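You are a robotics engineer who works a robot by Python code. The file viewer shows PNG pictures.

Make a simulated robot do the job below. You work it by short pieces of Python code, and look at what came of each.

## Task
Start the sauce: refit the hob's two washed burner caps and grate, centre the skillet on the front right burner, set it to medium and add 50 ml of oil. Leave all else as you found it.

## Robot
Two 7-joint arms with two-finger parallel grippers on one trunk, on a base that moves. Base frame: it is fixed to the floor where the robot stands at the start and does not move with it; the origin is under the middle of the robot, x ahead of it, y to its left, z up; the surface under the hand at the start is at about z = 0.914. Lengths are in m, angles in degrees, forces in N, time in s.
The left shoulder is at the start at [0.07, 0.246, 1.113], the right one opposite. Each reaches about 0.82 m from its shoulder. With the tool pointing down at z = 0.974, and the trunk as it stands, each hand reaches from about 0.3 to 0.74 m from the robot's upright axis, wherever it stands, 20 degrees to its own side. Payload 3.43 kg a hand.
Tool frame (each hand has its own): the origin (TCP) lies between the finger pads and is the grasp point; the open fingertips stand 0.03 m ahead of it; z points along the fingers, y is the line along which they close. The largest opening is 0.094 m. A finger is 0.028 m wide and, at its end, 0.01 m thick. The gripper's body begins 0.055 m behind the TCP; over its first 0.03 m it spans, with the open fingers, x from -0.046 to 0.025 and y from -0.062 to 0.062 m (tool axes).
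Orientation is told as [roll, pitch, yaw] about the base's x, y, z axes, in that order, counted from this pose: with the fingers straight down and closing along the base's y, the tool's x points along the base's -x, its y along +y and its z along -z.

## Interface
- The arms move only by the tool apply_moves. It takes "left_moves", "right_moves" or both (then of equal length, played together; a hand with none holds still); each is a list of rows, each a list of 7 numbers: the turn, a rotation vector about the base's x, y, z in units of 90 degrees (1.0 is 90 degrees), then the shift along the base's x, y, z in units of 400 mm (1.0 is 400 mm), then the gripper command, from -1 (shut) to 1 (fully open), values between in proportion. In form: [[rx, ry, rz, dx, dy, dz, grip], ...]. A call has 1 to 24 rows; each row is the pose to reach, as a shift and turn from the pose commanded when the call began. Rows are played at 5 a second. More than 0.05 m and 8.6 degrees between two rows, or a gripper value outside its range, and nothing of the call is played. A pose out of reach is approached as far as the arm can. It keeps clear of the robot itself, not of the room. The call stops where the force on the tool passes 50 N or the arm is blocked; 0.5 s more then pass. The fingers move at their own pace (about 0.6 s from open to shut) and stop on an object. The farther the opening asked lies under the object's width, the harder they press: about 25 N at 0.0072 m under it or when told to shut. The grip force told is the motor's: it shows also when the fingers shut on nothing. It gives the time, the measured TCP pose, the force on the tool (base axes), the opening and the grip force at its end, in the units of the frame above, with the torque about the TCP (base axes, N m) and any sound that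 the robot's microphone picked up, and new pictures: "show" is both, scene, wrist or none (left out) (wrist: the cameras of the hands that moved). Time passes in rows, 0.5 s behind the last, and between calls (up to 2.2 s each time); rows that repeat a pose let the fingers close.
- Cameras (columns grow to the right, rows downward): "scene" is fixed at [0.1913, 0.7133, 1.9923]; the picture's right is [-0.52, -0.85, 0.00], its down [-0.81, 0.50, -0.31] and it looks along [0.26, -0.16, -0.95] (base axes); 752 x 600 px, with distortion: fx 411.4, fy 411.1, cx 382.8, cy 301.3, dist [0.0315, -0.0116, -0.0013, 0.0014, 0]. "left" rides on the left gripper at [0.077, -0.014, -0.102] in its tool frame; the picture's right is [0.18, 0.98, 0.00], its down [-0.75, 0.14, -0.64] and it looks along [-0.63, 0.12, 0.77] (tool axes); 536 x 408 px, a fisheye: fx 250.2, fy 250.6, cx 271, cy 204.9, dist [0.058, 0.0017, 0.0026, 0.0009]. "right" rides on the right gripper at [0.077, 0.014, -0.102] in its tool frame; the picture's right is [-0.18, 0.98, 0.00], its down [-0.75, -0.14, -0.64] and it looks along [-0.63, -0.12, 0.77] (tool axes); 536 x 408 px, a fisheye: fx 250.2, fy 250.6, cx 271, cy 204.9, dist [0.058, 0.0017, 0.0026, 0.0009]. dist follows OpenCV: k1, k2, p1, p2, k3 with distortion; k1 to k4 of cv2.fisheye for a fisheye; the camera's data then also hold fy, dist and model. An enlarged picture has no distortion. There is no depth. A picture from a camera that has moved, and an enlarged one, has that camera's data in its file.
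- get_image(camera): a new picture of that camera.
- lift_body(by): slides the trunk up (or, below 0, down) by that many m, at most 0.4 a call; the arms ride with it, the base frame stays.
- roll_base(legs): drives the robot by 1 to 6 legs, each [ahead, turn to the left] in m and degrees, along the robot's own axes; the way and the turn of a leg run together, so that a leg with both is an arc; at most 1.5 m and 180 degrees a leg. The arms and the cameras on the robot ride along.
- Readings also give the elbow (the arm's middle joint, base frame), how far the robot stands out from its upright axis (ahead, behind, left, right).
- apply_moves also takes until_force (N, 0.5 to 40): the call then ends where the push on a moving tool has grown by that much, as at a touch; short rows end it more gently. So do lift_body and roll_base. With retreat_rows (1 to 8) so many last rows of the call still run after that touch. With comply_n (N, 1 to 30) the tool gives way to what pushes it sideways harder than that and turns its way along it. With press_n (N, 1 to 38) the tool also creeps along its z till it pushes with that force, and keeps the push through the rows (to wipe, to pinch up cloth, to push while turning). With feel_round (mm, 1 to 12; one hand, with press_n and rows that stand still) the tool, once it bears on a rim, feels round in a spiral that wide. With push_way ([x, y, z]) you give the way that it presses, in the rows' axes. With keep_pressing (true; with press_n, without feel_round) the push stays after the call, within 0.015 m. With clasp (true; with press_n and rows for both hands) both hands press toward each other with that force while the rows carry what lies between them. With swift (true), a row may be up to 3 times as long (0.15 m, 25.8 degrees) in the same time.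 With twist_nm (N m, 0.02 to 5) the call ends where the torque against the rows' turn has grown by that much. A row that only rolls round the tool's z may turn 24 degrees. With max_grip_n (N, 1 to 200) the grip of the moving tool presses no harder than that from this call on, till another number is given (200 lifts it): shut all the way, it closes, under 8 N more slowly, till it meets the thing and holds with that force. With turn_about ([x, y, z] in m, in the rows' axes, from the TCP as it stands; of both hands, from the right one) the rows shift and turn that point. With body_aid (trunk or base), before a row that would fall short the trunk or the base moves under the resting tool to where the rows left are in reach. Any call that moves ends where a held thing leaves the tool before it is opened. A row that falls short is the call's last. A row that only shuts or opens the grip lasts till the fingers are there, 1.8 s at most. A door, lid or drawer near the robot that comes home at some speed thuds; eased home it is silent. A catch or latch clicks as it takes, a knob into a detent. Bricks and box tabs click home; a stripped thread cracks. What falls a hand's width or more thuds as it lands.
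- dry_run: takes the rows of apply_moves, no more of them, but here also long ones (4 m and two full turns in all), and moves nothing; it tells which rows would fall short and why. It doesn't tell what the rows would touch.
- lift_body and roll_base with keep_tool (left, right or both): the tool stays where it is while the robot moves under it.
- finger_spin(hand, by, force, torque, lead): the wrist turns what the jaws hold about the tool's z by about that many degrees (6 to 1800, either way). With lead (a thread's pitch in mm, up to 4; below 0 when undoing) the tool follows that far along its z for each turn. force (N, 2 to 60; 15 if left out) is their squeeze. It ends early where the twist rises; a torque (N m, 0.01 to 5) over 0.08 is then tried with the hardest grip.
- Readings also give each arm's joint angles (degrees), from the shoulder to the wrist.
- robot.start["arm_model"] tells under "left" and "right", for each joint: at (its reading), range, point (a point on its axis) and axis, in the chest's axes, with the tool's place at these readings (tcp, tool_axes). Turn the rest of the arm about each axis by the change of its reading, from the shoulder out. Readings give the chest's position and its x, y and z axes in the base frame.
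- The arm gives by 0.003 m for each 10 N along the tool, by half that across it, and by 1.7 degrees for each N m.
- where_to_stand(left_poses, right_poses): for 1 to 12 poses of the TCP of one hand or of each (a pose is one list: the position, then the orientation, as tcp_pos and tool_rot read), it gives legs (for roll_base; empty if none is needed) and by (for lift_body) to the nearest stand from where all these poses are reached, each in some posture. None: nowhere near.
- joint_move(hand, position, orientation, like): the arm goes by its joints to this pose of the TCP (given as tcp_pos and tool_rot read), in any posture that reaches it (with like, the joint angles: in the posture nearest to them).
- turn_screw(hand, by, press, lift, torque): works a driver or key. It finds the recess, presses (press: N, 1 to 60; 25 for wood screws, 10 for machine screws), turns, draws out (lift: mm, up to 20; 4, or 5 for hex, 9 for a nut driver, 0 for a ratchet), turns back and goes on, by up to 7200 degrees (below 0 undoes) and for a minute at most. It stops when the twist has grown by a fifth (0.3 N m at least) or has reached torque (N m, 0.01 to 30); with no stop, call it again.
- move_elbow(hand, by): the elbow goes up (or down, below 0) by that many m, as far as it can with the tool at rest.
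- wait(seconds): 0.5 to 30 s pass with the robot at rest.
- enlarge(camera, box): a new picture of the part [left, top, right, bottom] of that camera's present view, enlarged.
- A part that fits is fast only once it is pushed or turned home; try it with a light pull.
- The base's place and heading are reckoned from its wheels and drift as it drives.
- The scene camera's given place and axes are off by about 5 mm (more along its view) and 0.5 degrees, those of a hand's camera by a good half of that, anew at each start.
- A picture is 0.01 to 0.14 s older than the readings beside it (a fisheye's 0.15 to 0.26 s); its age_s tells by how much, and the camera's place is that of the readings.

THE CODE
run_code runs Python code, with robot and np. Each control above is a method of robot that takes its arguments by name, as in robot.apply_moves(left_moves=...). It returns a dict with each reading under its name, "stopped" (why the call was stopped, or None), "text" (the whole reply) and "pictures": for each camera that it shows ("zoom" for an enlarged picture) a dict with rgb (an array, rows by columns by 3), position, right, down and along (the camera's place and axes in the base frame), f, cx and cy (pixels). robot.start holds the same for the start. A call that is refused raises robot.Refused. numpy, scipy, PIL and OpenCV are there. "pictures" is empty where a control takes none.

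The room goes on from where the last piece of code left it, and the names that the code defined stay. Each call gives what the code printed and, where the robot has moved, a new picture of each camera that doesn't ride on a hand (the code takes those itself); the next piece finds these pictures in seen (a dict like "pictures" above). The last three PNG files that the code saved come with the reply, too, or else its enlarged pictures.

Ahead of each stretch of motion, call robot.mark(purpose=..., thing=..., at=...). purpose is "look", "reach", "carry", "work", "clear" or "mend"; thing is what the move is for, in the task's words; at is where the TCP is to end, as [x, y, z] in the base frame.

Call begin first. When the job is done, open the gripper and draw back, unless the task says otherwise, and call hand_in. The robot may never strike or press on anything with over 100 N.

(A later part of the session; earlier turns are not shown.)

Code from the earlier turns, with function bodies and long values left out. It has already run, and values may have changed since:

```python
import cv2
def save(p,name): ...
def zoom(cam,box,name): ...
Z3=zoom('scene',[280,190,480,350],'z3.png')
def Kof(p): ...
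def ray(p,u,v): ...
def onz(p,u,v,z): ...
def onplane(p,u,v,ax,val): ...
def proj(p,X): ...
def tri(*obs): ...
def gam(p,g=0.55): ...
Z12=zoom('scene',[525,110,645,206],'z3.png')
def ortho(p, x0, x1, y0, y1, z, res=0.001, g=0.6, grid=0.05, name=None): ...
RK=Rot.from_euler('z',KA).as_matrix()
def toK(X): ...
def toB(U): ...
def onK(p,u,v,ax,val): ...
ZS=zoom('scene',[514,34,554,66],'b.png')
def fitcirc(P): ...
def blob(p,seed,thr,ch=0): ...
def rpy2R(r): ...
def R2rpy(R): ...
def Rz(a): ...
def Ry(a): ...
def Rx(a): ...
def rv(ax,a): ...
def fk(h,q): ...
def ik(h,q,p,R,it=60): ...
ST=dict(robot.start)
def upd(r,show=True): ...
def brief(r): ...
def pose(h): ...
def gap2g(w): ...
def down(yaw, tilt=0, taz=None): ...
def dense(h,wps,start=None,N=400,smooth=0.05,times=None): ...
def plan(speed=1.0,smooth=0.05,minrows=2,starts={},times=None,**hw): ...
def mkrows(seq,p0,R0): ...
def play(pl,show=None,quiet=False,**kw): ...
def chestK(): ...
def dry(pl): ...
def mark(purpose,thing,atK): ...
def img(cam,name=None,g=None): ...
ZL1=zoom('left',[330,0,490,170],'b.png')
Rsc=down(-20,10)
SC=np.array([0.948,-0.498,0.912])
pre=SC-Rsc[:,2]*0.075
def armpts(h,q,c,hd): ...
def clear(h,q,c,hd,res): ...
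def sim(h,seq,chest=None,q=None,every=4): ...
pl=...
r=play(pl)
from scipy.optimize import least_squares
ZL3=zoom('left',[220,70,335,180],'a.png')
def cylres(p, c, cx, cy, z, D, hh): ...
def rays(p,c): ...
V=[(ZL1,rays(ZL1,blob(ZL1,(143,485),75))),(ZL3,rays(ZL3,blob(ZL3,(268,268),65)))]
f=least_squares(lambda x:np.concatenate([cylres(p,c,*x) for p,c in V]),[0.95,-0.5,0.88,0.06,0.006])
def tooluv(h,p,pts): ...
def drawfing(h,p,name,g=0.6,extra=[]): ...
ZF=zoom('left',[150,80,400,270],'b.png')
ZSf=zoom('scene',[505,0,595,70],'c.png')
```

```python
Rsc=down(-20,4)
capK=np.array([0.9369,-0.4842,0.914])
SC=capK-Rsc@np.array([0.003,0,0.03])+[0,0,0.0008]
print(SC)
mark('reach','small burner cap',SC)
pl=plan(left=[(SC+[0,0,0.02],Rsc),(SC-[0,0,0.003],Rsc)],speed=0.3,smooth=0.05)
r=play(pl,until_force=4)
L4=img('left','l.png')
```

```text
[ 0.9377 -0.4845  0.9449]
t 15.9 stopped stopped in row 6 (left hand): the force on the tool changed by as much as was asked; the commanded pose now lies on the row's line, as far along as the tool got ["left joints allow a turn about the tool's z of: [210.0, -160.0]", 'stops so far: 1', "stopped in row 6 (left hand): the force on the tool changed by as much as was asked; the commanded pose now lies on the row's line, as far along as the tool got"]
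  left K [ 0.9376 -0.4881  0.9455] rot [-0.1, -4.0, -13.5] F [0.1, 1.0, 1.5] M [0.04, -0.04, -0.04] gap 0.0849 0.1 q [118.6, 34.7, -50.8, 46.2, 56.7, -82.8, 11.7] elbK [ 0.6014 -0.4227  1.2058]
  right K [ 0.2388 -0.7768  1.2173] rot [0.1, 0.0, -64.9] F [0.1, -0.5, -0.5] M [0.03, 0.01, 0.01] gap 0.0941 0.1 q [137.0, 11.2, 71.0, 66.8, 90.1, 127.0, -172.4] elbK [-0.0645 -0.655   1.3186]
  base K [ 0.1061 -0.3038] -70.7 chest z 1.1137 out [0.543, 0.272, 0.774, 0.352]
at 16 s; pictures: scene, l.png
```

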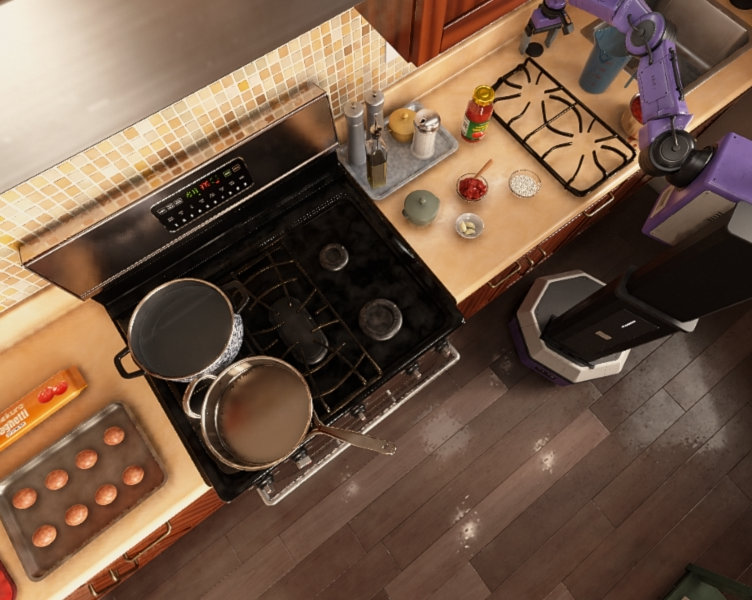

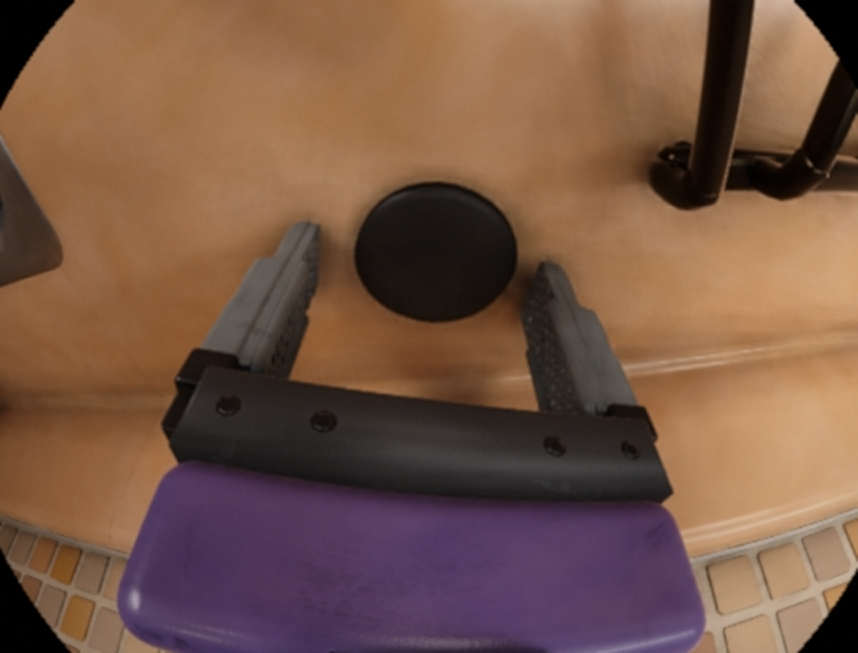

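```python
p,R=pose('left')
g=p+R@[0.003,0.004,0]+[0,0,0.0006]
r=play({'left':[(g,R,gap2g(0.07)),(g,R,-1),(g,R,-1)]})
if 0.05<r['left_finger_gap']<0.066:
    carryL=np.array([0.545,-0.55,1.14])
    pl=plan(left=[(g+[-0.005,0,0.05],R),([0.87,-0.42,1.02],R),([0.74,-0.40,1.06],R),([0.63,-0.48,1.125],R),(carryL,R)],smooth=0.05)
    sim('left',pl['left'],every=2); dry(pl)
L5=img('left','l.png')
```

```text
t 17.3 stopped None ["left joints allow a turn about the tool's z of: [210.0, -160.0]", 'stops so far: 1']
  left K [ 0.9362 -0.4831  0.9454] rot [-0.1, -4.0, -13.5] F [0.1, -1.1, 0.2] M [0.04, 0.01, 0.0] gap 0.0607 24.9 q [119.7, 34.4, -51.4, 48.1, 56.3, -81.9, 10.5] elbK [ 0.6002 -0.4227  1.2085]
  right K [ 0.2391 -0.7767  1.2174] rot [0.1, 0.0, -64.9] F [0.1, 0.2, 0.4] M [-0.03, 0.0, 0.04] gap 0.0941 0.1 q [137.0, 11.2, 71.0, 66.8, 90.1, 127.0, -172.4] elbK [-0.0645 -0.655   1.3186]
  base K [ 0.1061 -0.3038] -70.7 chest z 1.1138 out [0.544, 0.272, 0.775, 0.351]
0 [ 0.933 -0.482  0.964] [123.  33. -53.  50.  56. -83.  11.] err 0.000 elb [ 0.6  -0.42  1.22] {'jug': (0.026, 'cam'), 'wallB': (0.038, 'hand')}
2 [ 0.888 -0.441  1.012] [137.  23. -61.  71.  54. -79.   2.] err 0.000 elb [ 0.55 -0.42  1.29] {'jug': (0.047, 'finger')}
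3 [ 0.851 -0.419  1.026] [142.  16. -64.  84.  53. -75.  -3.] err 0.000 elb [ 0.52 -0.42  1.32] {'upcab': (0.048, 'elbow'), 'jug': (0.019, 'finger')}
4 [ 0.808 -0.411  1.039] [147.   8. -66.  96.  52. -73.  -6.] err 0.000 elb [ 0.48 -0.42  1.34] {'upcab': (0.047, 'fore'), 'jug': (0.017, 'finger')}
5 [ 0.766 -0.405  1.053] [151.   1. -67. 105.  52. -72.  -7.] err 0.000 elb [ 0.44 -0.42  1.36] {'jug': (0.023, 'finger')}
6 [ 0.725 -0.414  1.07 ] [154.  -8. -66. 112.  52. -74.  -5.] err 0.000 elb [ 0.4  -0.42  1.37] {'jug': (0.02, 'finger')}
8 [ 0.657 -0.46   1.109] [159. -22. -61. 118.  56. -83.   6.] err 0.000 elb [ 0.32 -0.43  1.37] {'upcab': (0.048, 'hand'), 'jug': (0.044, 'finger')}
10 [ 0.588 -0.514  1.132] [170. -23. -43. 115.  50. -89.  28.] err 0.017 elb [ 0.3  -0.39  1.38] {}
11 [ 0.559 -0.538  1.137] [170. -23. -37. 112.  52. -93.  36.] err 0.029 elb [ 0.29 -0.39  1.38] {}
12 [ 0.545 -0.55   1.14 ] [170. -23. -35. 110.  53. -95.  40.] err 0.034 elb [ 0.29 -0.39  1.38] {}
13 rows: left hand would fall short: row 11, 12, 13 (row 11: joint 3, 6 at its end (1 is at the shoulder); short by 0.046 m and 0.0 degrees; another posture of the arm reaches the last pose; with body_aid the robot looks for a place from which the rows are in reach)
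at 17 s; pictures: scene, l.png
```

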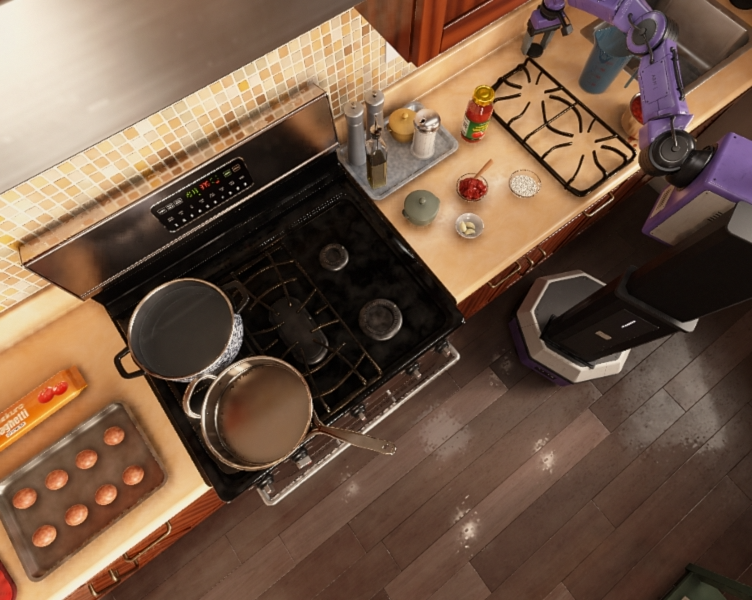

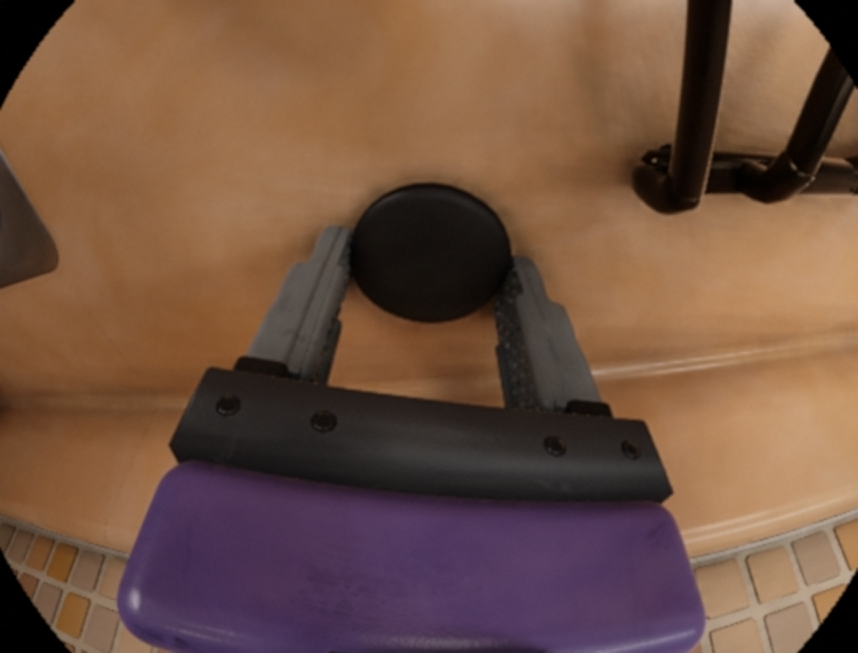

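```python
POSE_L5=(np.array(ST['left_tcp_pos']),rpy2R(ST['left_tool_rot']),ST['left_finger_gap'])
ZL5=zoom('left',[190,90,350,240],'a.png'); ZS5=zoom('scene',[505,10,575,70],'b.png')
carryL=np.array([0.635,-0.50,1.125])
pl=plan(left=[(g+[-0.005,0,0.05],R),([0.87,-0.42,1.02],R),([0.75,-0.41,1.07],R),([0.68,-0.46,1.12],R),(carryL,R)],smooth=0.05)
dry(pl)
mark('carry','small burner cap',carryL)
r=play(pl)
L6=img('left','l.png')
def drawfing2(P,R,gap,p,name):
    im=gam(p,0.7).copy(); w=gap/2
    for s in(-1,1):
      for t in (0,0.01):
        uv=proj(p,np.array([[0.014,s*(w+t),0],[0.014,s*(w+t),0.03],[-0.014,s*(w+t),0.03],[-0.014,s*(w+t),0]])@R.T+P); cv2.polylines(im,[np.round(uv).astype(np.int32)],False,(0,255,0),1)
        print(name,s,t,np.round(uv[1:3]).tolist())
    save(im,name)
s0=robot.start
drawfing2(np.array(s0['left_tcp_pos']),rpy2R(s0['left_tool_rot']),0.0943,Z3,'a.png')
drawfing2(np.array(s0['right_tcp_pos']),rpy2R(s0['right_tool_rot']),0.0941,Z12,'b.png')
```

```text
11 rows: every row is in reach
t 20.5 stopped None ["left joints allow a turn about the tool's z of: [190.0, 0.0]", 'stops so far: 1']
  left K [ 0.6348 -0.5009  1.1254] rot [-0.1, -4.0, -13.5] F [0.4, -1.0, -0.8] M [0.01, -0.01, 0.0] gap 0.0607 25.1 q [168.7, -19.5, -46.8, 114.5, 46.3, -82.1, 21.6] elbK [ 0.3112 -0.3847  1.3835]
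  right K [ 0.2377 -0.7761  1.2171] rot [0.1, 0.0, -64.9] F [0.6, 1.7, -0.1] M [-0.04, 0.02, -0.01] gap 0.0941 0.0 q [137.0, 11.2, 71.0, 66.9, 90.1, 126.9, -172.4] elbK [-0.0645 -0.655   1.3186]
  base K [ 0.1061 -0.3038] -70.7 chest z 1.1141 out [0.544, 0.272, 0.483, 0.351]
a.png -1 0 [[681.0, 362.0], [654.0, 325.0]]
a.png -1 0.01 [[694.0, 354.0], [667.0, 316.0]]
a.png 1 0 [[548.0, 442.0], [522.0, 403.0]]
a.png 1 0.01 [[534.0, 450.0], [508.0, 411.0]]
b.png -1 0 [[525.0, 186.0], [476.0, 133.0]]
b.png -1 0.01 [[546.0, 174.0], [496.0, 121.0]]
b.png 1 0 [[330.0, 296.0], [281.0, 242.0]]
b.png 1 0.01 [[309.0, 308.0], [260.0, 254.0]]
at 21 s; pictures: scene, l.png, a.png, b.png
```

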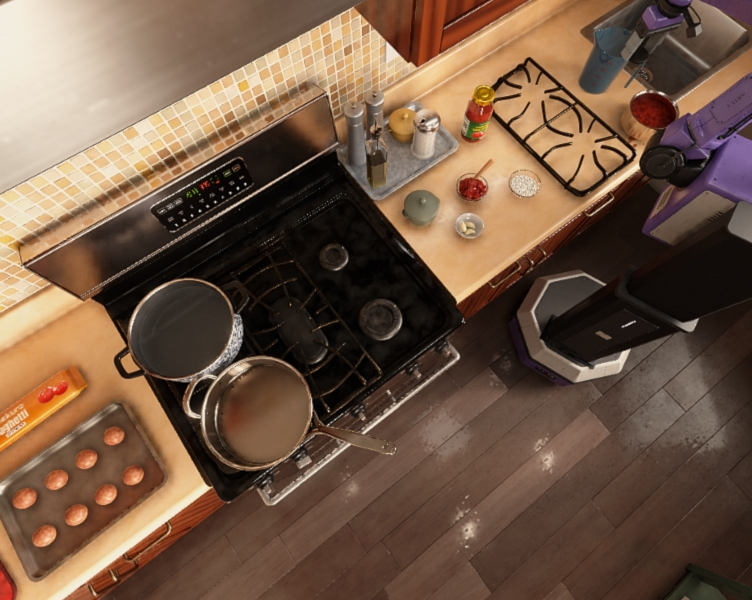

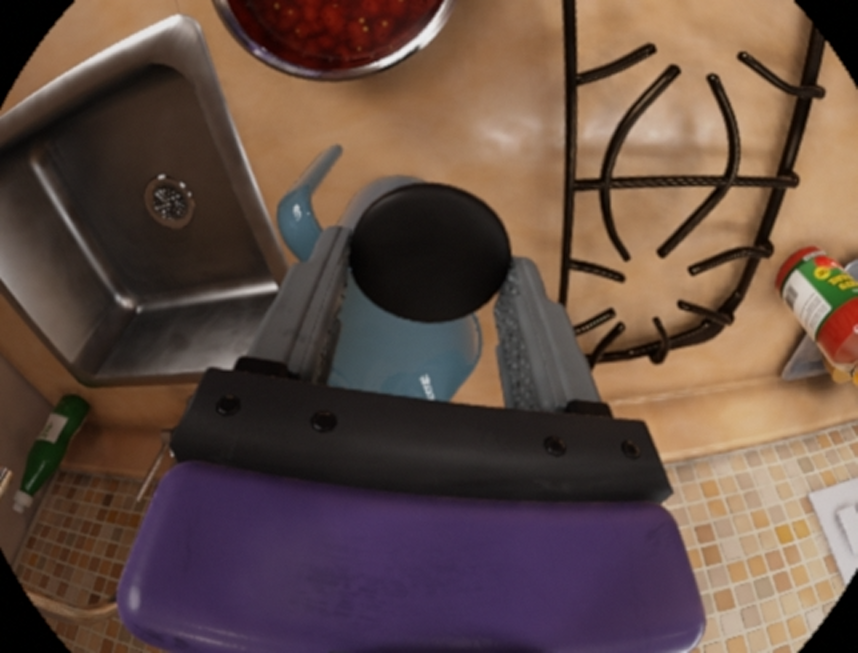

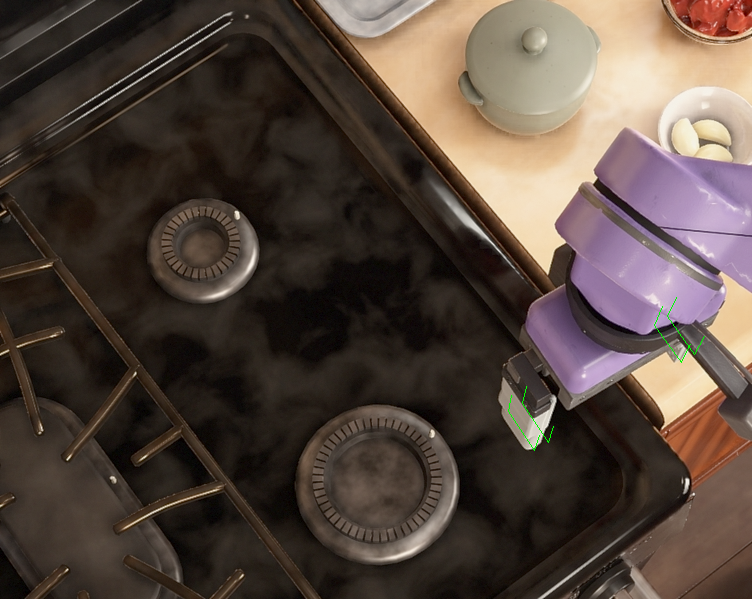

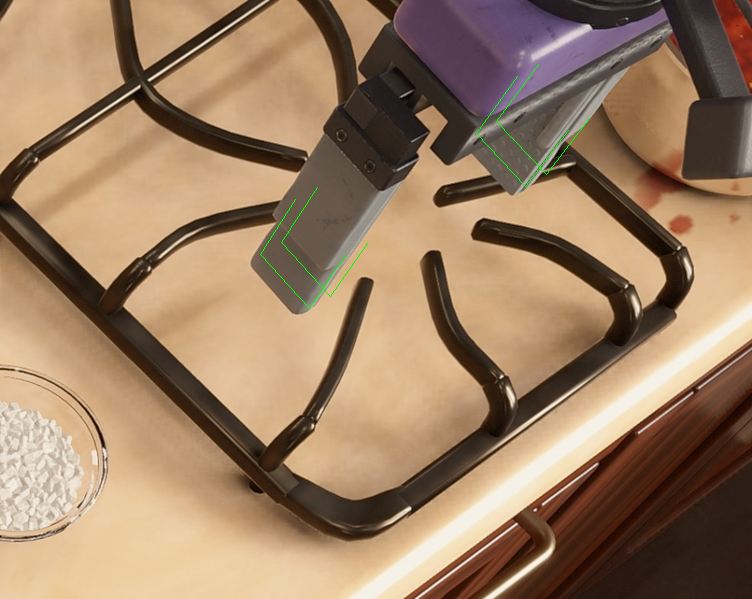

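```python
def moved(h,c,hd):
    c0,hd0=chestK(); p,R=pose(h); D=Rz(hd-hd0); return D@(p-c0)+c, D@R
BC=np.array([0.65,-1.20,0.945])
for c,hd in [((0.07,-0.64,1.113),20),((0.07,-0.70,1.113),8)]:
  for yaw in (-135,-170):
    c=np.array(c); st=moved('right',c,hd); print('---',c,hd,yaw,st[0])
    pl=plan(starts={'right':st},right=[([0.55,-0.85,1.16],down(-70)),([0.60,-1.13,1.08],down(yaw+15)),(BC+[0,0,0.06],down(yaw))])
    sim('right',pl['right'],chest=(c,hd))
```

```text
--- [ 0.07  -0.64   1.113] 20 -135 [ 0.5388 -0.5028  1.216 ]
0 [ 0.539 -0.516  1.214] [ 137.   14.   71.   71.   90.  126. -168.] err 0.000 elb [ 0.42 -0.82  1.32] {}
4 [ 0.543 -0.637  1.194] [ 143.   37.   68.   94.   87.  125. -137.] err 0.000 elb [ 0.42 -0.94  1.3 ] {}
8 [ 0.547 -0.763  1.174] [ 154.   59.   58.  107.   77.  133. -118.] err 0.000 elb [ 0.38 -1.04  1.26] {}
12 [ 0.56  -0.907  1.144] [ 170.   82.   44.  110.   36.  164. -126.] err 0.001 elb [ 0.35 -1.1   1.17] {}
13 [ 0.568 -0.952  1.131] [ 170.   86.   42.  105.   29.  164. -125.] err 0.022 elb [ 0.34 -1.11  1.15] {}
14 [ 0.576 -0.997  1.118] [ 170.   89.   41.  100.   23.  164. -126.] err 0.038 elb [ 0.34 -1.11  1.13] {}
16 [ 0.594 -1.086  1.09 ] [  85.  100.  121.   93.   24.  158. -123.] err 0.000 elb [ 0.3  -1.13  1.13] {}
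20 [ 0.65  -1.2    1.005] [  92.   93.  103.   64.   36.  130. -102.] err 0.000 elb [ 0.33 -1.12  1.12] {'wallR': (0.035, 'fore')}
--- [ 0.07  -0.64   1.113] 20 -170 [ 0.5388 -0.5028  1.216 ]
0 [ 0.539 -0.516  1.214] [ 137.   14.   71.   71.   90.  126. -168.] err 0.000 elb [ 0.42 -0.82  1.32] {}
4 [ 0.543 -0.637  1.194] [ 143.   37.   68.   94.   87.  125. -137.] err 0.000 elb [ 0.42 -0.94  1.3 ] {}
8 [ 0.547 -0.763  1.174] [ 154.   59.   58.  107.   77.  133. -118.] err 0.000 elb [ 0.38 -1.04  1.26] {}
12 [ 0.556 -0.883  1.15 ] [ 170.   78.   43.  110.   49.  154. -114.] err 0.000 elb [ 0.35 -1.1   1.19] {}
13 [ 0.561 -0.91   1.143] [ 170.   83.   43.  109.   35.  164. -118.] err 0.003 elb [ 0.35 -1.1   1.16] {}
14 [ 0.566 -0.937  1.135] [ 170.   85.   42.  107.   32.  164. -114.] err 0.016 elb [ 0.35 -1.11  1.15] {}
15 [ 0.57  -0.964  1.127] [ 170.   87.   42.  104.   28.  164. -111.] err 0.027 elb [ 0.34 -1.11  1.14] {}
16 [ 0.575 -0.991  1.12 ] [ 170.   89.   41.  100.   24.  164. -108.] err 0.036 elb [ 0.34 -1.11  1.13] {'tap': (0.044, 'cam')}
20 [ 0.596 -1.1    1.086] [ 81. 101. 123.  91.  27. 154. -89.] err 0.000 elb [ 0.29 -1.13  1.13] {}
24 [ 0.65  -1.2    1.005] [ 88.  93. 107.  64.  36. 130. -67.] err 0.000 elb [ 0.33 -1.12  1.12] {'wallR': (0.026, 'finger')}
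--- [ 0.07  -0.7    1.113] 8 -135 [ 0.5571 -0.6633  1.216 ]
0 [ 0.557 -0.671  1.214] [ 137.   13.   71.   69.   90.  126. -168.] err 0.000 elb [ 0.38 -0.94  1.32] {}
4 [ 0.554 -0.744  1.192] [ 139.   28.   70.   84.   89.  123. -137.] err 0.000 elb [ 0.37 -1.02  1.31] {}
8 [ 0.551 -0.821  1.169] [ 141.   41.   66.   96.   85.  123. -108.] err 0.000 elb [ 0.35 -1.08  1.29] {}
12 [ 0.569 -0.959  1.129] [147.  60.  54. 100.  73. 126. -93.] err 0.000 elb [ 0.31 -1.16  1.24] {}
16 [ 0.607 -1.13   1.07 ] [148.  73.  43.  86.  60. 126. -88.] err 0.000 elb [ 0.28 -1.19  1.19] {'wallR': (0.03, 'upper')}
19 [ 0.65  -1.2    1.005] [132.  69.  45.  68.  68. 111. -80.] err 0.000 elb [ 0.32 -1.18  1.18] {'wallR': (0.025, 'elbow')}
--- [ 0.07  -0.7    1.113] 8 -170 [ 0.5571 -0.6633  1.216 ]
0 [ 0.557 -0.671  1.214] [ 137.   13.   71.   69.   90.  126. -168.] err 0.000 elb [ 0.38 -0.94  1.32] {}
4 [ 0.554 -0.745  1.192] [ 139.   28.   70.   85.   89.  123. -136.] err 0.000 elb [ 0.37 -1.02  1.31] {}
8 [ 0.551 -0.822  1.168] [ 141.   42.   66.   96.   85.  123. -108.] err 0.000 elb [ 0.35 -1.08  1.29] {}
12 [ 0.562 -0.916  1.141] [145.  55.  58. 101.  77. 125. -86.] err 0.000 elb [ 0.32 -1.14  1.26] {}
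16 [ 0.581 -1.022  1.111] [148.  67.  50.  98.  66. 129. -71.] err 0.000 elb [ 0.3  -1.18  1.22] {'wallR': (0.045, 'upper')}
20 [ 0.607 -1.131  1.069] [146.  73.  46.  86.  58. 127. -55.] err 0.000 elb [ 0.29 -1.19  1.19] {'wallR': (0.029, 'upper')}
23 [ 0.65  -1.2    1.005] [130.  69.  48.  68.  67. 112. -45.] err 0.000 elb [ 0.32 -1.18  1.18] {'wallR': (0.024, 'elbow')}
at 21 s; pictures: none, as the robot has not moved
```

```python
for c,hd in [((0.10,-0.66,1.113),2),((0.105,-0.68,1.113),-8),((0.10,-0.62,1.113),8)]:
  for yaw in (-150,):
    c=np.array(c); st=moved('right',c,hd); print('---',c,hd,yaw,st[0])
    pl=plan(starts={'right':st},right=[([0.57,-0.85,1.11],down(-70)),([0.60,-1.10,1.03],down(yaw+15)),(BC+[0,0,0.05],down(yaw)),(BC,)])
    sim('right',pl['right'],chest=(c,hd))
```

```text
--- [ 0.1   -0.66   1.113] 2 -150 [ 0.5882 -0.6744  1.216 ]
0 [ 0.587 -0.682  1.211] [ 137.   13.   71.   70.   90.  126. -168.] err 0.000 elb [ 0.38 -0.94  1.32] {}
4 [ 0.58  -0.756  1.167] [ 136.   29.   70.   88.   88.  119. -134.] err 0.000 elb [ 0.37 -1.01  1.3 ] {}
8 [ 0.572 -0.833  1.121] [ 136.   44.   66.  100.   84.  116. -104.] err 0.000 elb [ 0.35 -1.08  1.27] {}
12 [ 0.581 -0.942  1.081] [138.  60.  57. 104.  75. 117. -85.] err 0.000 elb [ 0.31 -1.14  1.23] {}
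16 [ 0.597 -1.063  1.042] [139.  71.  50.  96.  66. 118. -72.] err 0.000 elb [ 0.28 -1.17  1.19] {}
20 [ 0.647 -1.194  0.963] [122.  66.  50.  68.  73. 104. -65.] err 0.000 elb [ 0.31 -1.16  1.17] {'wallR': (0.038, 'finger')}
21 [ 0.65  -1.2    0.945] [119.  66.  51.  66.  75. 101. -64.] err 0.000 elb [ 0.32 -1.15  1.16] {'wallR': (0.032, 'finger')}
--- [ 0.105 -0.68   1.113] -8 -150 [ 0.5833 -0.7789  1.216 ]
0 [ 0.583 -0.783  1.21 ] [ 137.   13.   71.   69.   90.  126. -168.] err 0.000 elb [ 0.34 -1.    1.32] {}
4 [ 0.576 -0.819  1.157] [ 133.   23.   72.   83.   89.  117. -129.] err 0.000 elb [ 0.34 -1.05  1.3 ] {}
8 [ 0.573 -0.874  1.104] [130.  33.  69.  93.  87. 111. -95.] err 0.000 elb [ 0.32 -1.1   1.27] {}
12 [ 0.587 -0.996  1.063] [129.  47.  61.  93.  80. 110. -76.] err 0.000 elb [ 0.29 -1.15  1.24] {}
16 [ 0.619 -1.135  1.017] [123.  52.  56.  76.  77. 107. -64.] err 0.000 elb [ 0.28 -1.17  1.21] {}
19 [ 0.65  -1.2    0.945] [110.  47.  57.  58.  81.  99. -63.] err 0.000 elb [ 0.32 -1.16  1.17] {'wallR': (0.032, 'finger')}
--- [ 0.1   -0.62   1.113] 8 -150 [ 0.5871 -0.5833  1.216 ]
0 [ 0.586 -0.595  1.211] [ 137.   14.   71.   70.   90.  126. -168.] err 0.000 elb [ 0.41 -0.87  1.32] {}
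4 [ 0.58  -0.701  1.169] [ 139.   36.   68.   93.   87.  121. -135.] err 0.000 elb [ 0.4  -0.98  1.3 ] {}
8 [ 0.573 -0.813  1.125] [ 143.   56.   60.  106.   79.  122. -110.] err 0.000 elb [ 0.36 -1.06  1.25] {}
12 [ 0.58  -0.932  1.084] [150.  74.  50. 108.  63. 128. -96.] err 0.000 elb [ 0.31 -1.11  1.19] {}
16 [ 0.596 -1.058  1.043] [153.  86.  43.  97.  47. 134. -87.] err 0.000 elb [ 0.28 -1.13  1.14] {}
20 [ 0.647 -1.193  0.963] [133.  77.  41.  65.  67. 107. -73.] err 0.000 elb [ 0.32 -1.12  1.16] {'wallR': (0.039, 'finger')}
21 [ 0.65  -1.2    0.945] [129.  76.  42.  62.  70. 104. -72.] err 0.000 elb [ 0.33 -1.12  1.15] {'wallR': (0.032, 'finger')}
at 21 s; pictures: none, as the robot has not moved
```

```python
mark('reach','large burner cap',BC)
r=upd(robot.roll_base(legs=[[0,-20.5],[0.365,0],[0,87]]))
L7=img('left','l.png'); R7=img('right','r.png')
```

```text
t 27.9 stopped None ['stops so far: 1']
  left K [ 0.4815 -0.2567  1.125 ] rot [-0.1, -3.9, 53.7] F [0.0, 0.4, -1.9] M [-0.03, 0.0, -0.03] gap 0.0607 25.0 q [168.7, -19.6, -46.7, 114.6, 46.3, -82.1, 21.7] elbK [ 0.2538 -0.5083  1.3819]
  right K [ 0.5821 -0.7288  1.2181] rot [0.1, 0.1, 2.4] F [0.6, 1.4, 0.3] M [0.02, 0.02, 0.01] gap 0.0941 0.0 q [137.0, 11.1, 71.0, 66.7, 90.1, 127.0, -172.5] elbK [ 0.3543 -0.9587  1.3189]
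  base K [ 0.0986 -0.6706] -3.6 chest z 1.1143 out [0.544, 0.272, 0.482, 0.351]
at 28 s; pictures: scene, l.png, r.png
```

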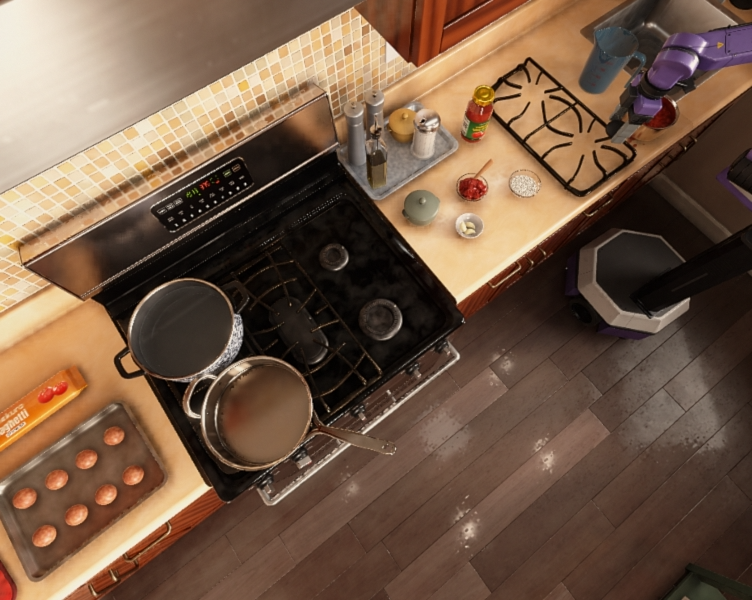

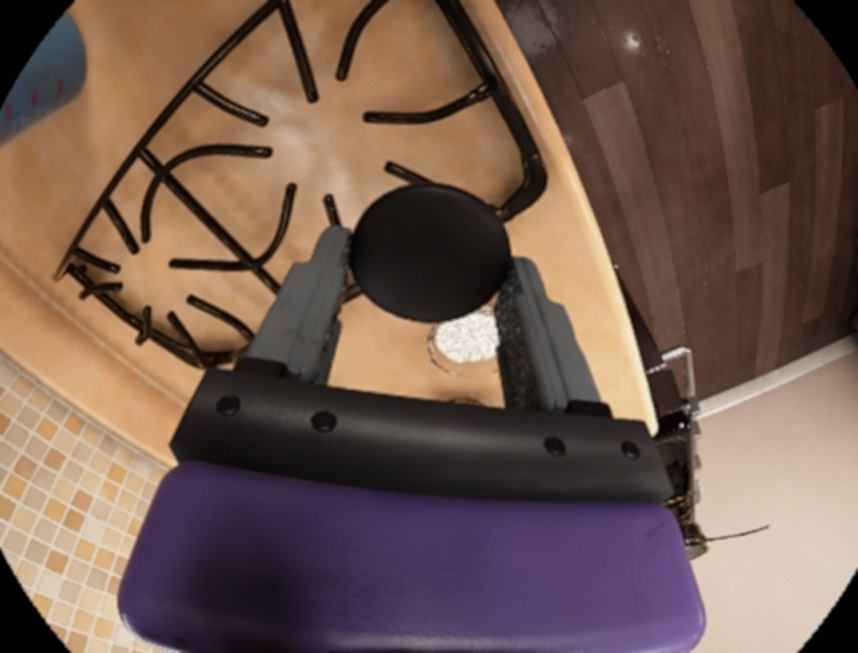

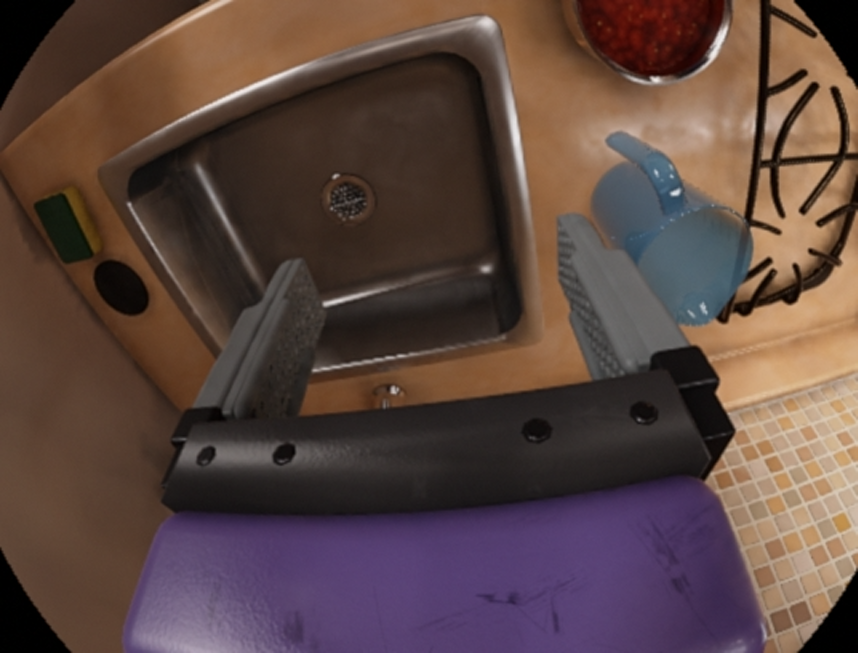

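```python
def orthoK(p,u0,u1,v0,v1,z,**kw):
    q=dict(p)
    for k in('position','right','down','along'): q[k]=toK(p[k])
    return ortho(q,u0,u1,v0,v1,z,**kw)
ZR7=zoom('right',[10,100,130,230],'a.png')
orthoK(R7,0.38,0.85,-1.35,-1.0,0.915,res=0.0007,name='b.png')
s=np.round(proj(ZR7,onz(R7,76,180,0.918))[0]).astype(int)
c=rays(ZR7,blob(ZR7,s,55))
for hh in(0.005,0.007): f=least_squares(lambda x:cylres(ZR7,c,x[0],x[1],0.9145,x[2],hh),[0.65,-1.2,0.09]); print(f.x,np.std(f.fun))
print('tap base',onK(R7,389/1.6,397/1.6,2,.914))
ZFr=zoom('right',[140,90,420,290],'c.png'); drawfing('right',ZFr,'c.png')
POSE_R7=(np.array(ST['right_tcp_pos']),rpy2R(ST['right_tool_rot']),ST['right_finger_gap'])
```

```text
[ 0.6471 -1.2075  0.0966] 0.000677836522965201
[ 0.6467 -1.2061  0.0946] 0.0009681139061260397
tap base [ 0.9512 -0.8927  0.914 ]
at 28 s; pictures: a.png, b.png, c.png
```

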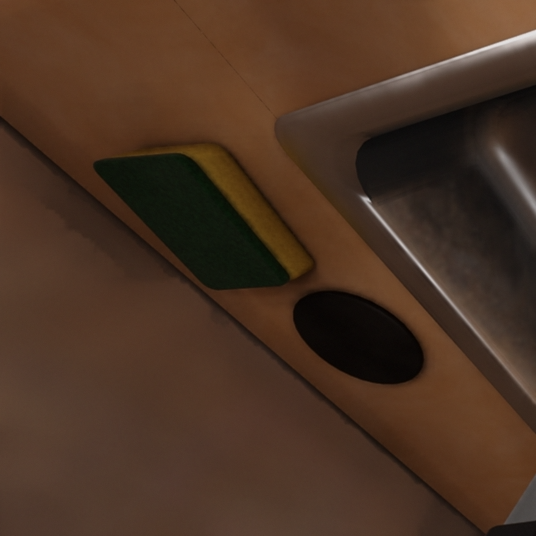

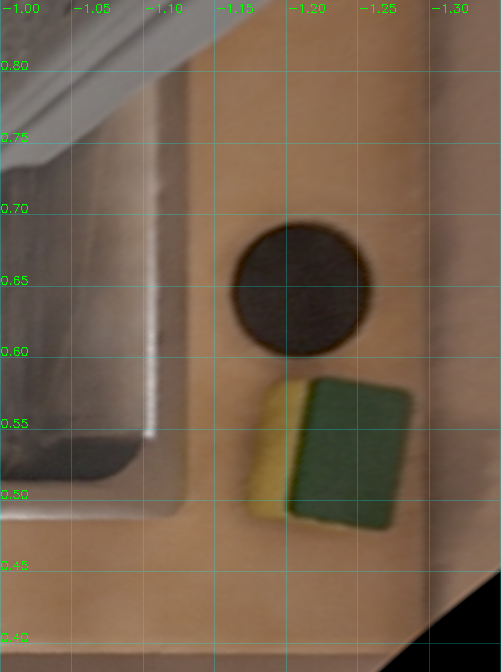

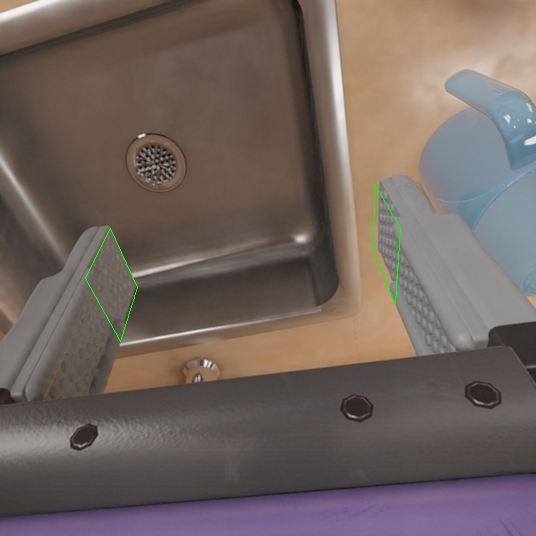

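```python
Rbc=down(-120)
capB=np.array([0.647,-1.206,0.9145])
BC=capB+Rbc@[0.036,0,-0.031]
pl=plan(right=[([0.575,-0.90,1.10],down(-65)),([0.63,-1.12,1.02],down(-112)),(BC+[0,0,0.03],Rbc)],smooth=0.07)
sim('right',pl['right']); dry(pl)
mark('reach','large burner cap',BC)
r=play(pl)
R8=img('right','r.png')
```

```text
0 [ 0.582 -0.738  1.212] [ 137.   13.   71.   69.   90.  126. -169.] err 0.000 elb [ 0.35 -0.97  1.32] {}
4 [ 0.578 -0.821  1.155] [ 135.   30.   69.   87.   88.  118. -135.] err 0.000 elb [ 0.34 -1.05  1.29] {}
8 [ 0.581 -0.916  1.096] [ 133.   45.   63.   96.   82.  113. -109.] err 0.000 elb [ 0.31 -1.12  1.26] {}
12 [ 0.615 -1.058  1.042] [129.  55.  55.  86.  76. 110. -96.] err 0.000 elb [ 0.29 -1.15  1.22] {}
16 [ 0.665 -1.175  0.975] [114.  50.  55.  58.  80. 103. -94.] err 0.000 elb [ 0.33 -1.14  1.18] {}
17 rows: every row is in reach
t 31.9 stopped None ["right joints allow a turn about the tool's z of: [270.0, -70.0]", 'stops so far: 1']
  left K [ 0.4817 -0.2572  1.1252] rot [-0.1, -3.9, 53.6] F [-0.4, 0.3, -1.2] M [-0.01, -0.01, -0.01] gap 0.0607 25.5 q [168.8, -19.6, -46.7, 114.6, 46.3, -82.1, 21.7] elbK [ 0.2538 -0.5083  1.3819]
  right K [ 0.6632 -1.1755  0.9763] rot [0.0, 0.0, -114.1] F [0.0, 0.9, 0.6] M [0.01, -0.01, 0.0] gap 0.0941 0.1 q [115.2, 50.4, 53.6, 58.3, 80.2, 102.4, -93.4] elbK [ 0.3316 -1.1384  1.1835]
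  base K [ 0.0986 -0.6706] -3.6 chest z 1.1143 out [0.668, 0.272, 0.482, 0.537]
at 32 s; pictures: scene, r.png
```

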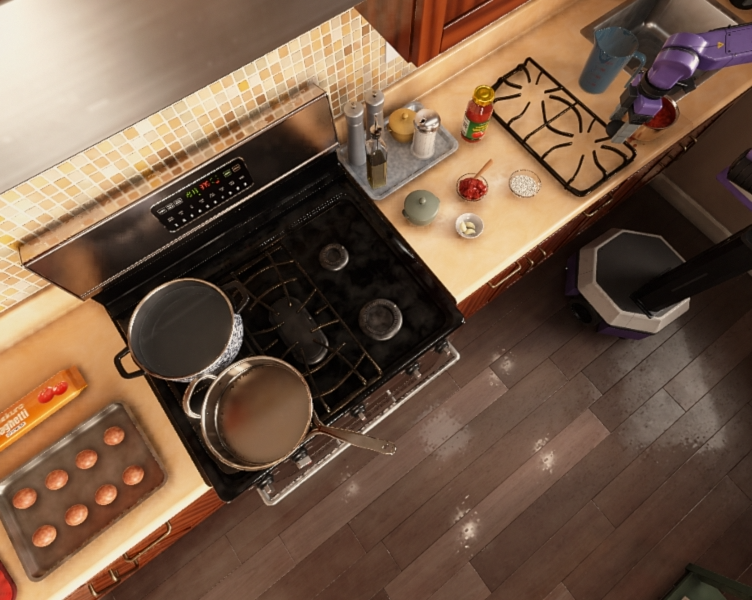

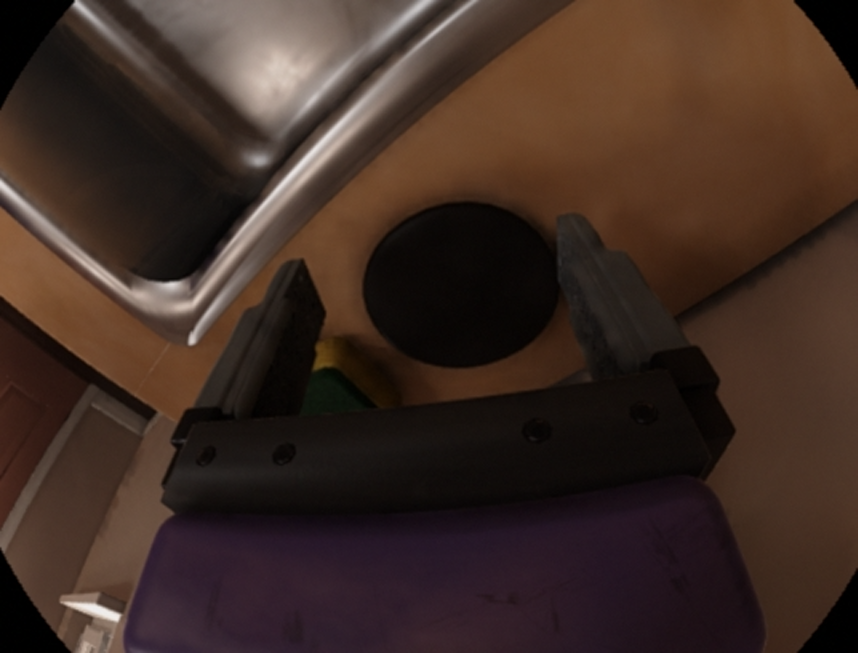

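```python
ZR8=zoom('right',[210,105,370,250],'a.png'); save(gam(ZR8,0.45),'a.png')
def radial_edge(p,c0,r0,r1,angs,sign=1,ch=0):
    im=cv2.GaussianBlur(p['rgb'][...,ch].astype(np.float32),(0,0),1.2); out=[]
    for a in np.radians(angs):
        rr=np.arange(r0,r1,0.5); x=(c0[0]+rr*np.cos(a)).astype(np.float32); y=(c0[1]+rr*np.sin(a)).astype(np.float32)
        v=cv2.remap(im,x[None],y[None],cv2.INTER_LINEAR,borderMode=cv2.BORDER_REPLICATE)[0]; k=np.argmax(sign*np.gradient(v)); out.append((x[k],y[k]))
    return np.array(out)
e=radial_edge(ZR8,(262,268),150,235,np.r_[5:330:5])
c=rays(ZR8,e)
for hh in(0.004,0.006,0.008): f=least_squares(lambda x:cylres(ZR8,c,x[0],x[1],0.9145,x[2],hh),[0.65,-1.2,0.09],loss='soft_l1',f_scale=0.0005); print(hh,f.x,np.std(f.fun))
p,R=pose('right'); print(R.T@(np.array([*f.x[:2],0.9145])-p))
orthoK(R8,0.55,0.78,-1.32,-1.08,0.917,res=0.0004,grid=0.01*2,name='b.png',g=0.45);
# the small cap in the left hand for comparison
e=radial_edge(ZL5,(268,245),110,190,np.r_[30:150:5,210:330:5]); c=rays(ZL5,e)
for hh in(0.004,0.006,0.008): f=least_squares(lambda x:cylres(ZL5,c,x[0],x[1],0.9145,x[2],hh),[0.93,-.48,0.06],loss='soft_l1',f_scale=0.0005); print(hh,f.x,np.std(f.fun))
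```

```text
0.004 [ 0.6506 -1.2106  0.0965] 0.0002330611606828955
0.006 [ 0.6511 -1.2097  0.0948] 0.000299833693251159
0.008 [ 0.6517 -1.2088  0.093 ] 0.00042398920352929004
[-0.0346  0.0068  0.0618]
0.004 [ 0.9341 -0.4846  0.0602] 0.00021538291654351761
0.006 [ 0.9332 -0.4844  0.0586] 0.0002315872581285298
0.008 [ 0.9323 -0.4843  0.0569] 0.0002819585737500886
at 32 s; pictures: a.png, b.png
```

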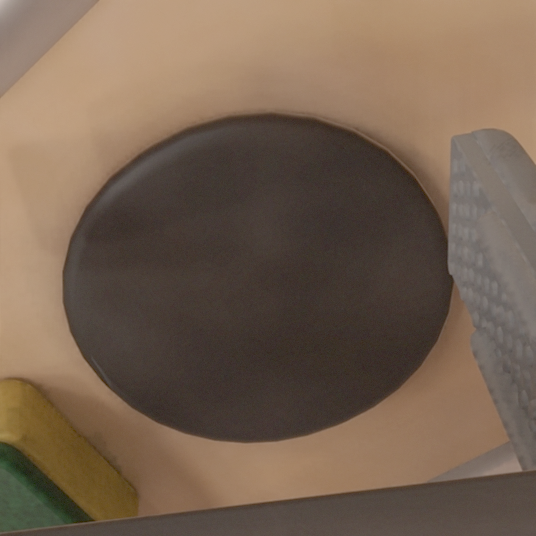

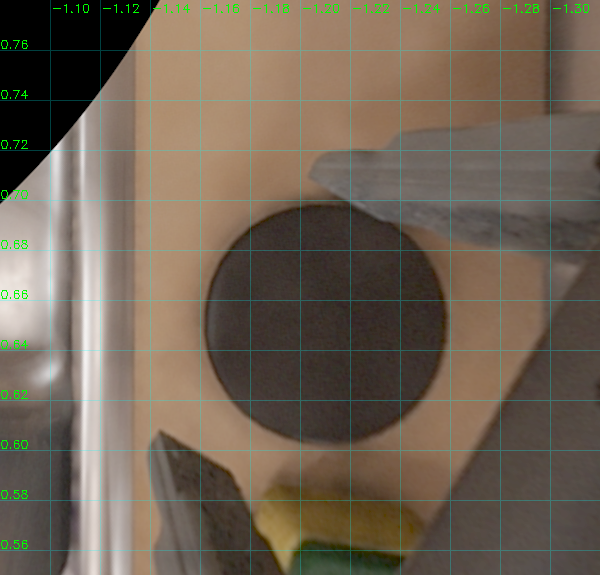

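```python
capB=np.array([0.6502,-1.2103,0.9145])
B0=capB+Rbc@[0.036,0,-0.030]
mark('reach','large burner cap',capB+Rbc@[0.023,0,-0.030])
r=play(plan(right=[(B0+[0,0,0.016],Rbc),(B0-[0,0,0.003],Rbc)],speed=0.25),until_force=4)
R9=img('right','r.png',0.6)
p,R=pose('right'); print(R.T@(capB-p))
```

```text
t 34.2 stopped stopped in row 5 (right hand): the force on the tool changed by as much as was asked; the commanded pose now lies on the row's line, as far along as the tool got ["right joints allow a turn about the tool's z of: [260.0, -80.0]", 'stops so far: 1', "stopped in row 5 (right hand): the force on the tool changed by as much as was asked; the commanded pose now lies on the row's line, as far along as the tool got"]
  left K [ 0.4816 -0.2571  1.1251] rot [-0.1, -3.9, 53.6] F [-0.2, 0.6, -1.1] M [0.0, -0.02, 0.0] gap 0.0607 24.6 q [168.8, -19.6, -46.7, 114.6, 46.3, -82.1, 21.7] elbK [ 0.2538 -0.5083  1.3819]
  right K [ 0.6702 -1.1791  0.9444] rot [0.0, 0.0, -114.0] F [0.4, 0.2, -0.3] M [-0.01, -0.02, 0.02] gap 0.094 0.0 q [110.4, 49.3, 54.7, 55.6, 82.0, 98.4, -92.9] elbK [ 0.3419 -1.1347  1.1743]
  base K [ 0.0986 -0.6706] -3.6 chest z 1.1143 out [0.675, 0.272, 0.482, 0.536]
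[-0.037  -0.0017  0.0299]
at 34 s; pictures: scene, r.png
```

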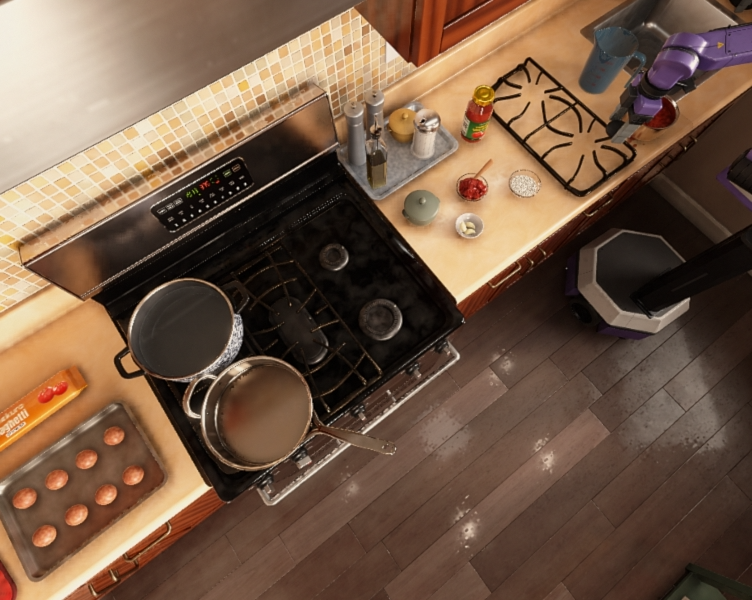

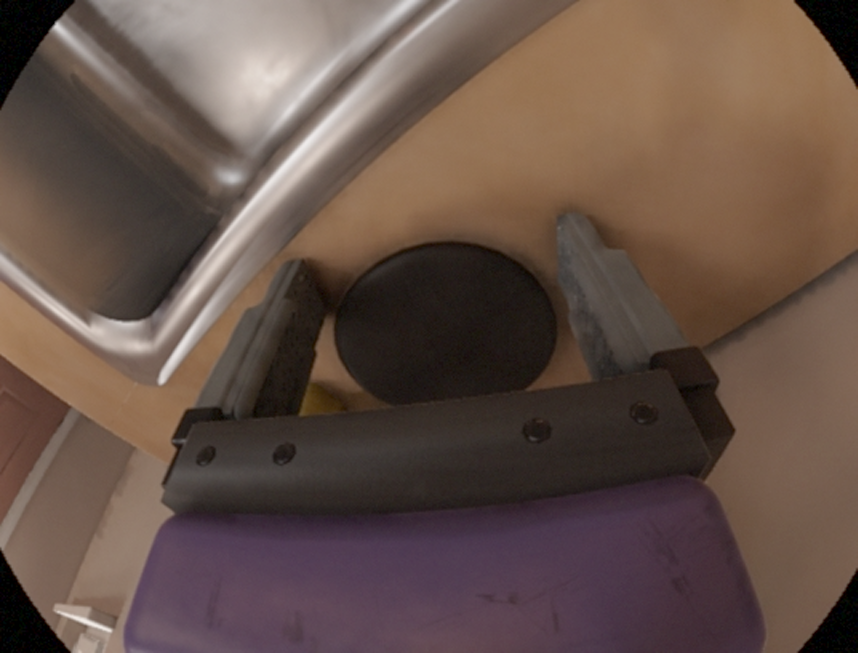

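```python
def capintool(h,box,D0,hh=0.004,ztool=0.030,name='a.png',angs=np.r_[0:360:5],guess=(0,0),Rrel=np.eye(3),w=0.005,sign=1,g=0.45):
    z=zoom(h,box,name); p,R=pose(h); Rl=R@Rrel
    q=dict(z); q['position']=Rl.T@(toK(z['position'])-p)
    for k in('right','down','along'): q[k]=Rl.T@toK(z[k])
    im=cv2.GaussianBlur(z['rgb'][...,0].astype(np.float32),(0,0),1.2); E=[]; out=gam(z,g).copy()
    for a in np.radians(angs):
        rr=np.arange(D0/2-w,D0/2+w,0.0001); P=np.c_[guess[0]+rr*np.cos(a),guess[1]+rr*np.sin(a),np.full(len(rr),ztool-hh/2)]
        uv=proj(q,P).astype(np.float32); v=cv2.remap(im,uv[None,:,0],uv[None,:,1],cv2.INTER_LINEAR)[0]; k=np.argmax(sign*np.gradient(v)); E.append(ray(q,*uv[k])); cv2.circle(out,tuple(np.round(uv[k]).astype(int).tolist()),1,(0,255,0),-1)
    E=np.array(E); o=q['position']
    def res(x):
        P0=o[:2]+E[:,:2]*((ztool-o[2])/E[:,2])[:,None]; P1=o[:2]+E[:,:2]*((ztool-hh-o[2])/E[:,2])[:,None]
        e=P1-P0; t=np.clip(((x[:2]-P0)*e).sum(1)/(e*e).sum(1),0,1); return np.linalg.norm(P0+e*t[:,None]-x[:2],axis=1)-x[2]/2
    f=least_squares(res,[*guess,D0],loss='soft_l1',f_scale=0.0003); save(out,name); print('cap in tool',f.x,np.median(abs(f.fun))); return f.x,z
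x,_=capintool('right',[170,110,390,280],0.096,angs=np.r_[-120:120:5],guess=(-0.038,-0.001))
p,R=pose('right')
B1=p+R@[x[0]+0.021,x[1]-0.0006,0]+[0,0,0.0004]
r=play(plan(right=[(B1,R)],speed=0.15))
x2,_=capintool('right',[170,110,390,280],0.096,angs=np.r_[-150:-100:5,-65:65:5,100:150:5],guess=(-0.024,0.0),name='b.png')
p2,R=pose('right'); print('cap moved',(p2+R@[*x2[:2],0])-(p+R@[*x[:2],0]))
```

```text
cap in tool [-0.0378 -0.0038  0.0969] 0.00021184319787411615
t 35.4 stopped None ["right joints allow a turn about the tool's z of: [270.0, -70.0]", 'stops so far: 1']
  left K [ 0.4832 -0.258   1.1248] rot [-0.1, -3.9, 53.6] F [0.1, 1.2, -2.2] M [0.0, -0.01, -0.03] gap 0.0607 25.0 q [168.8, -19.6, -46.7, 114.6, 46.3, -82.1, 21.7] elbK [ 0.2538 -0.5083  1.3819]
  right K [ 0.659  -1.1929  0.9434] rot [0.1, 0.0, -114.1] F [0.3, 0.8, 0.1] M [0.0, -0.04, 0.02] gap 0.0941 0.0 q [111.8, 52.1, 53.9, 57.9, 81.1, 98.3, -93.4] elbK [ 0.3297 -1.1439  1.1714]
  base K [ 0.0986 -0.6706] -3.6 chest z 1.1143 out [0.664, 0.272, 0.482, 0.547]
cap in tool [-0.0256 -0.0022  0.0972] 0.0003426329718751002
cap moved [-0.0038 -0.004  -0.001 ]
at 35 s; pictures: scene, a.png, b.png
```

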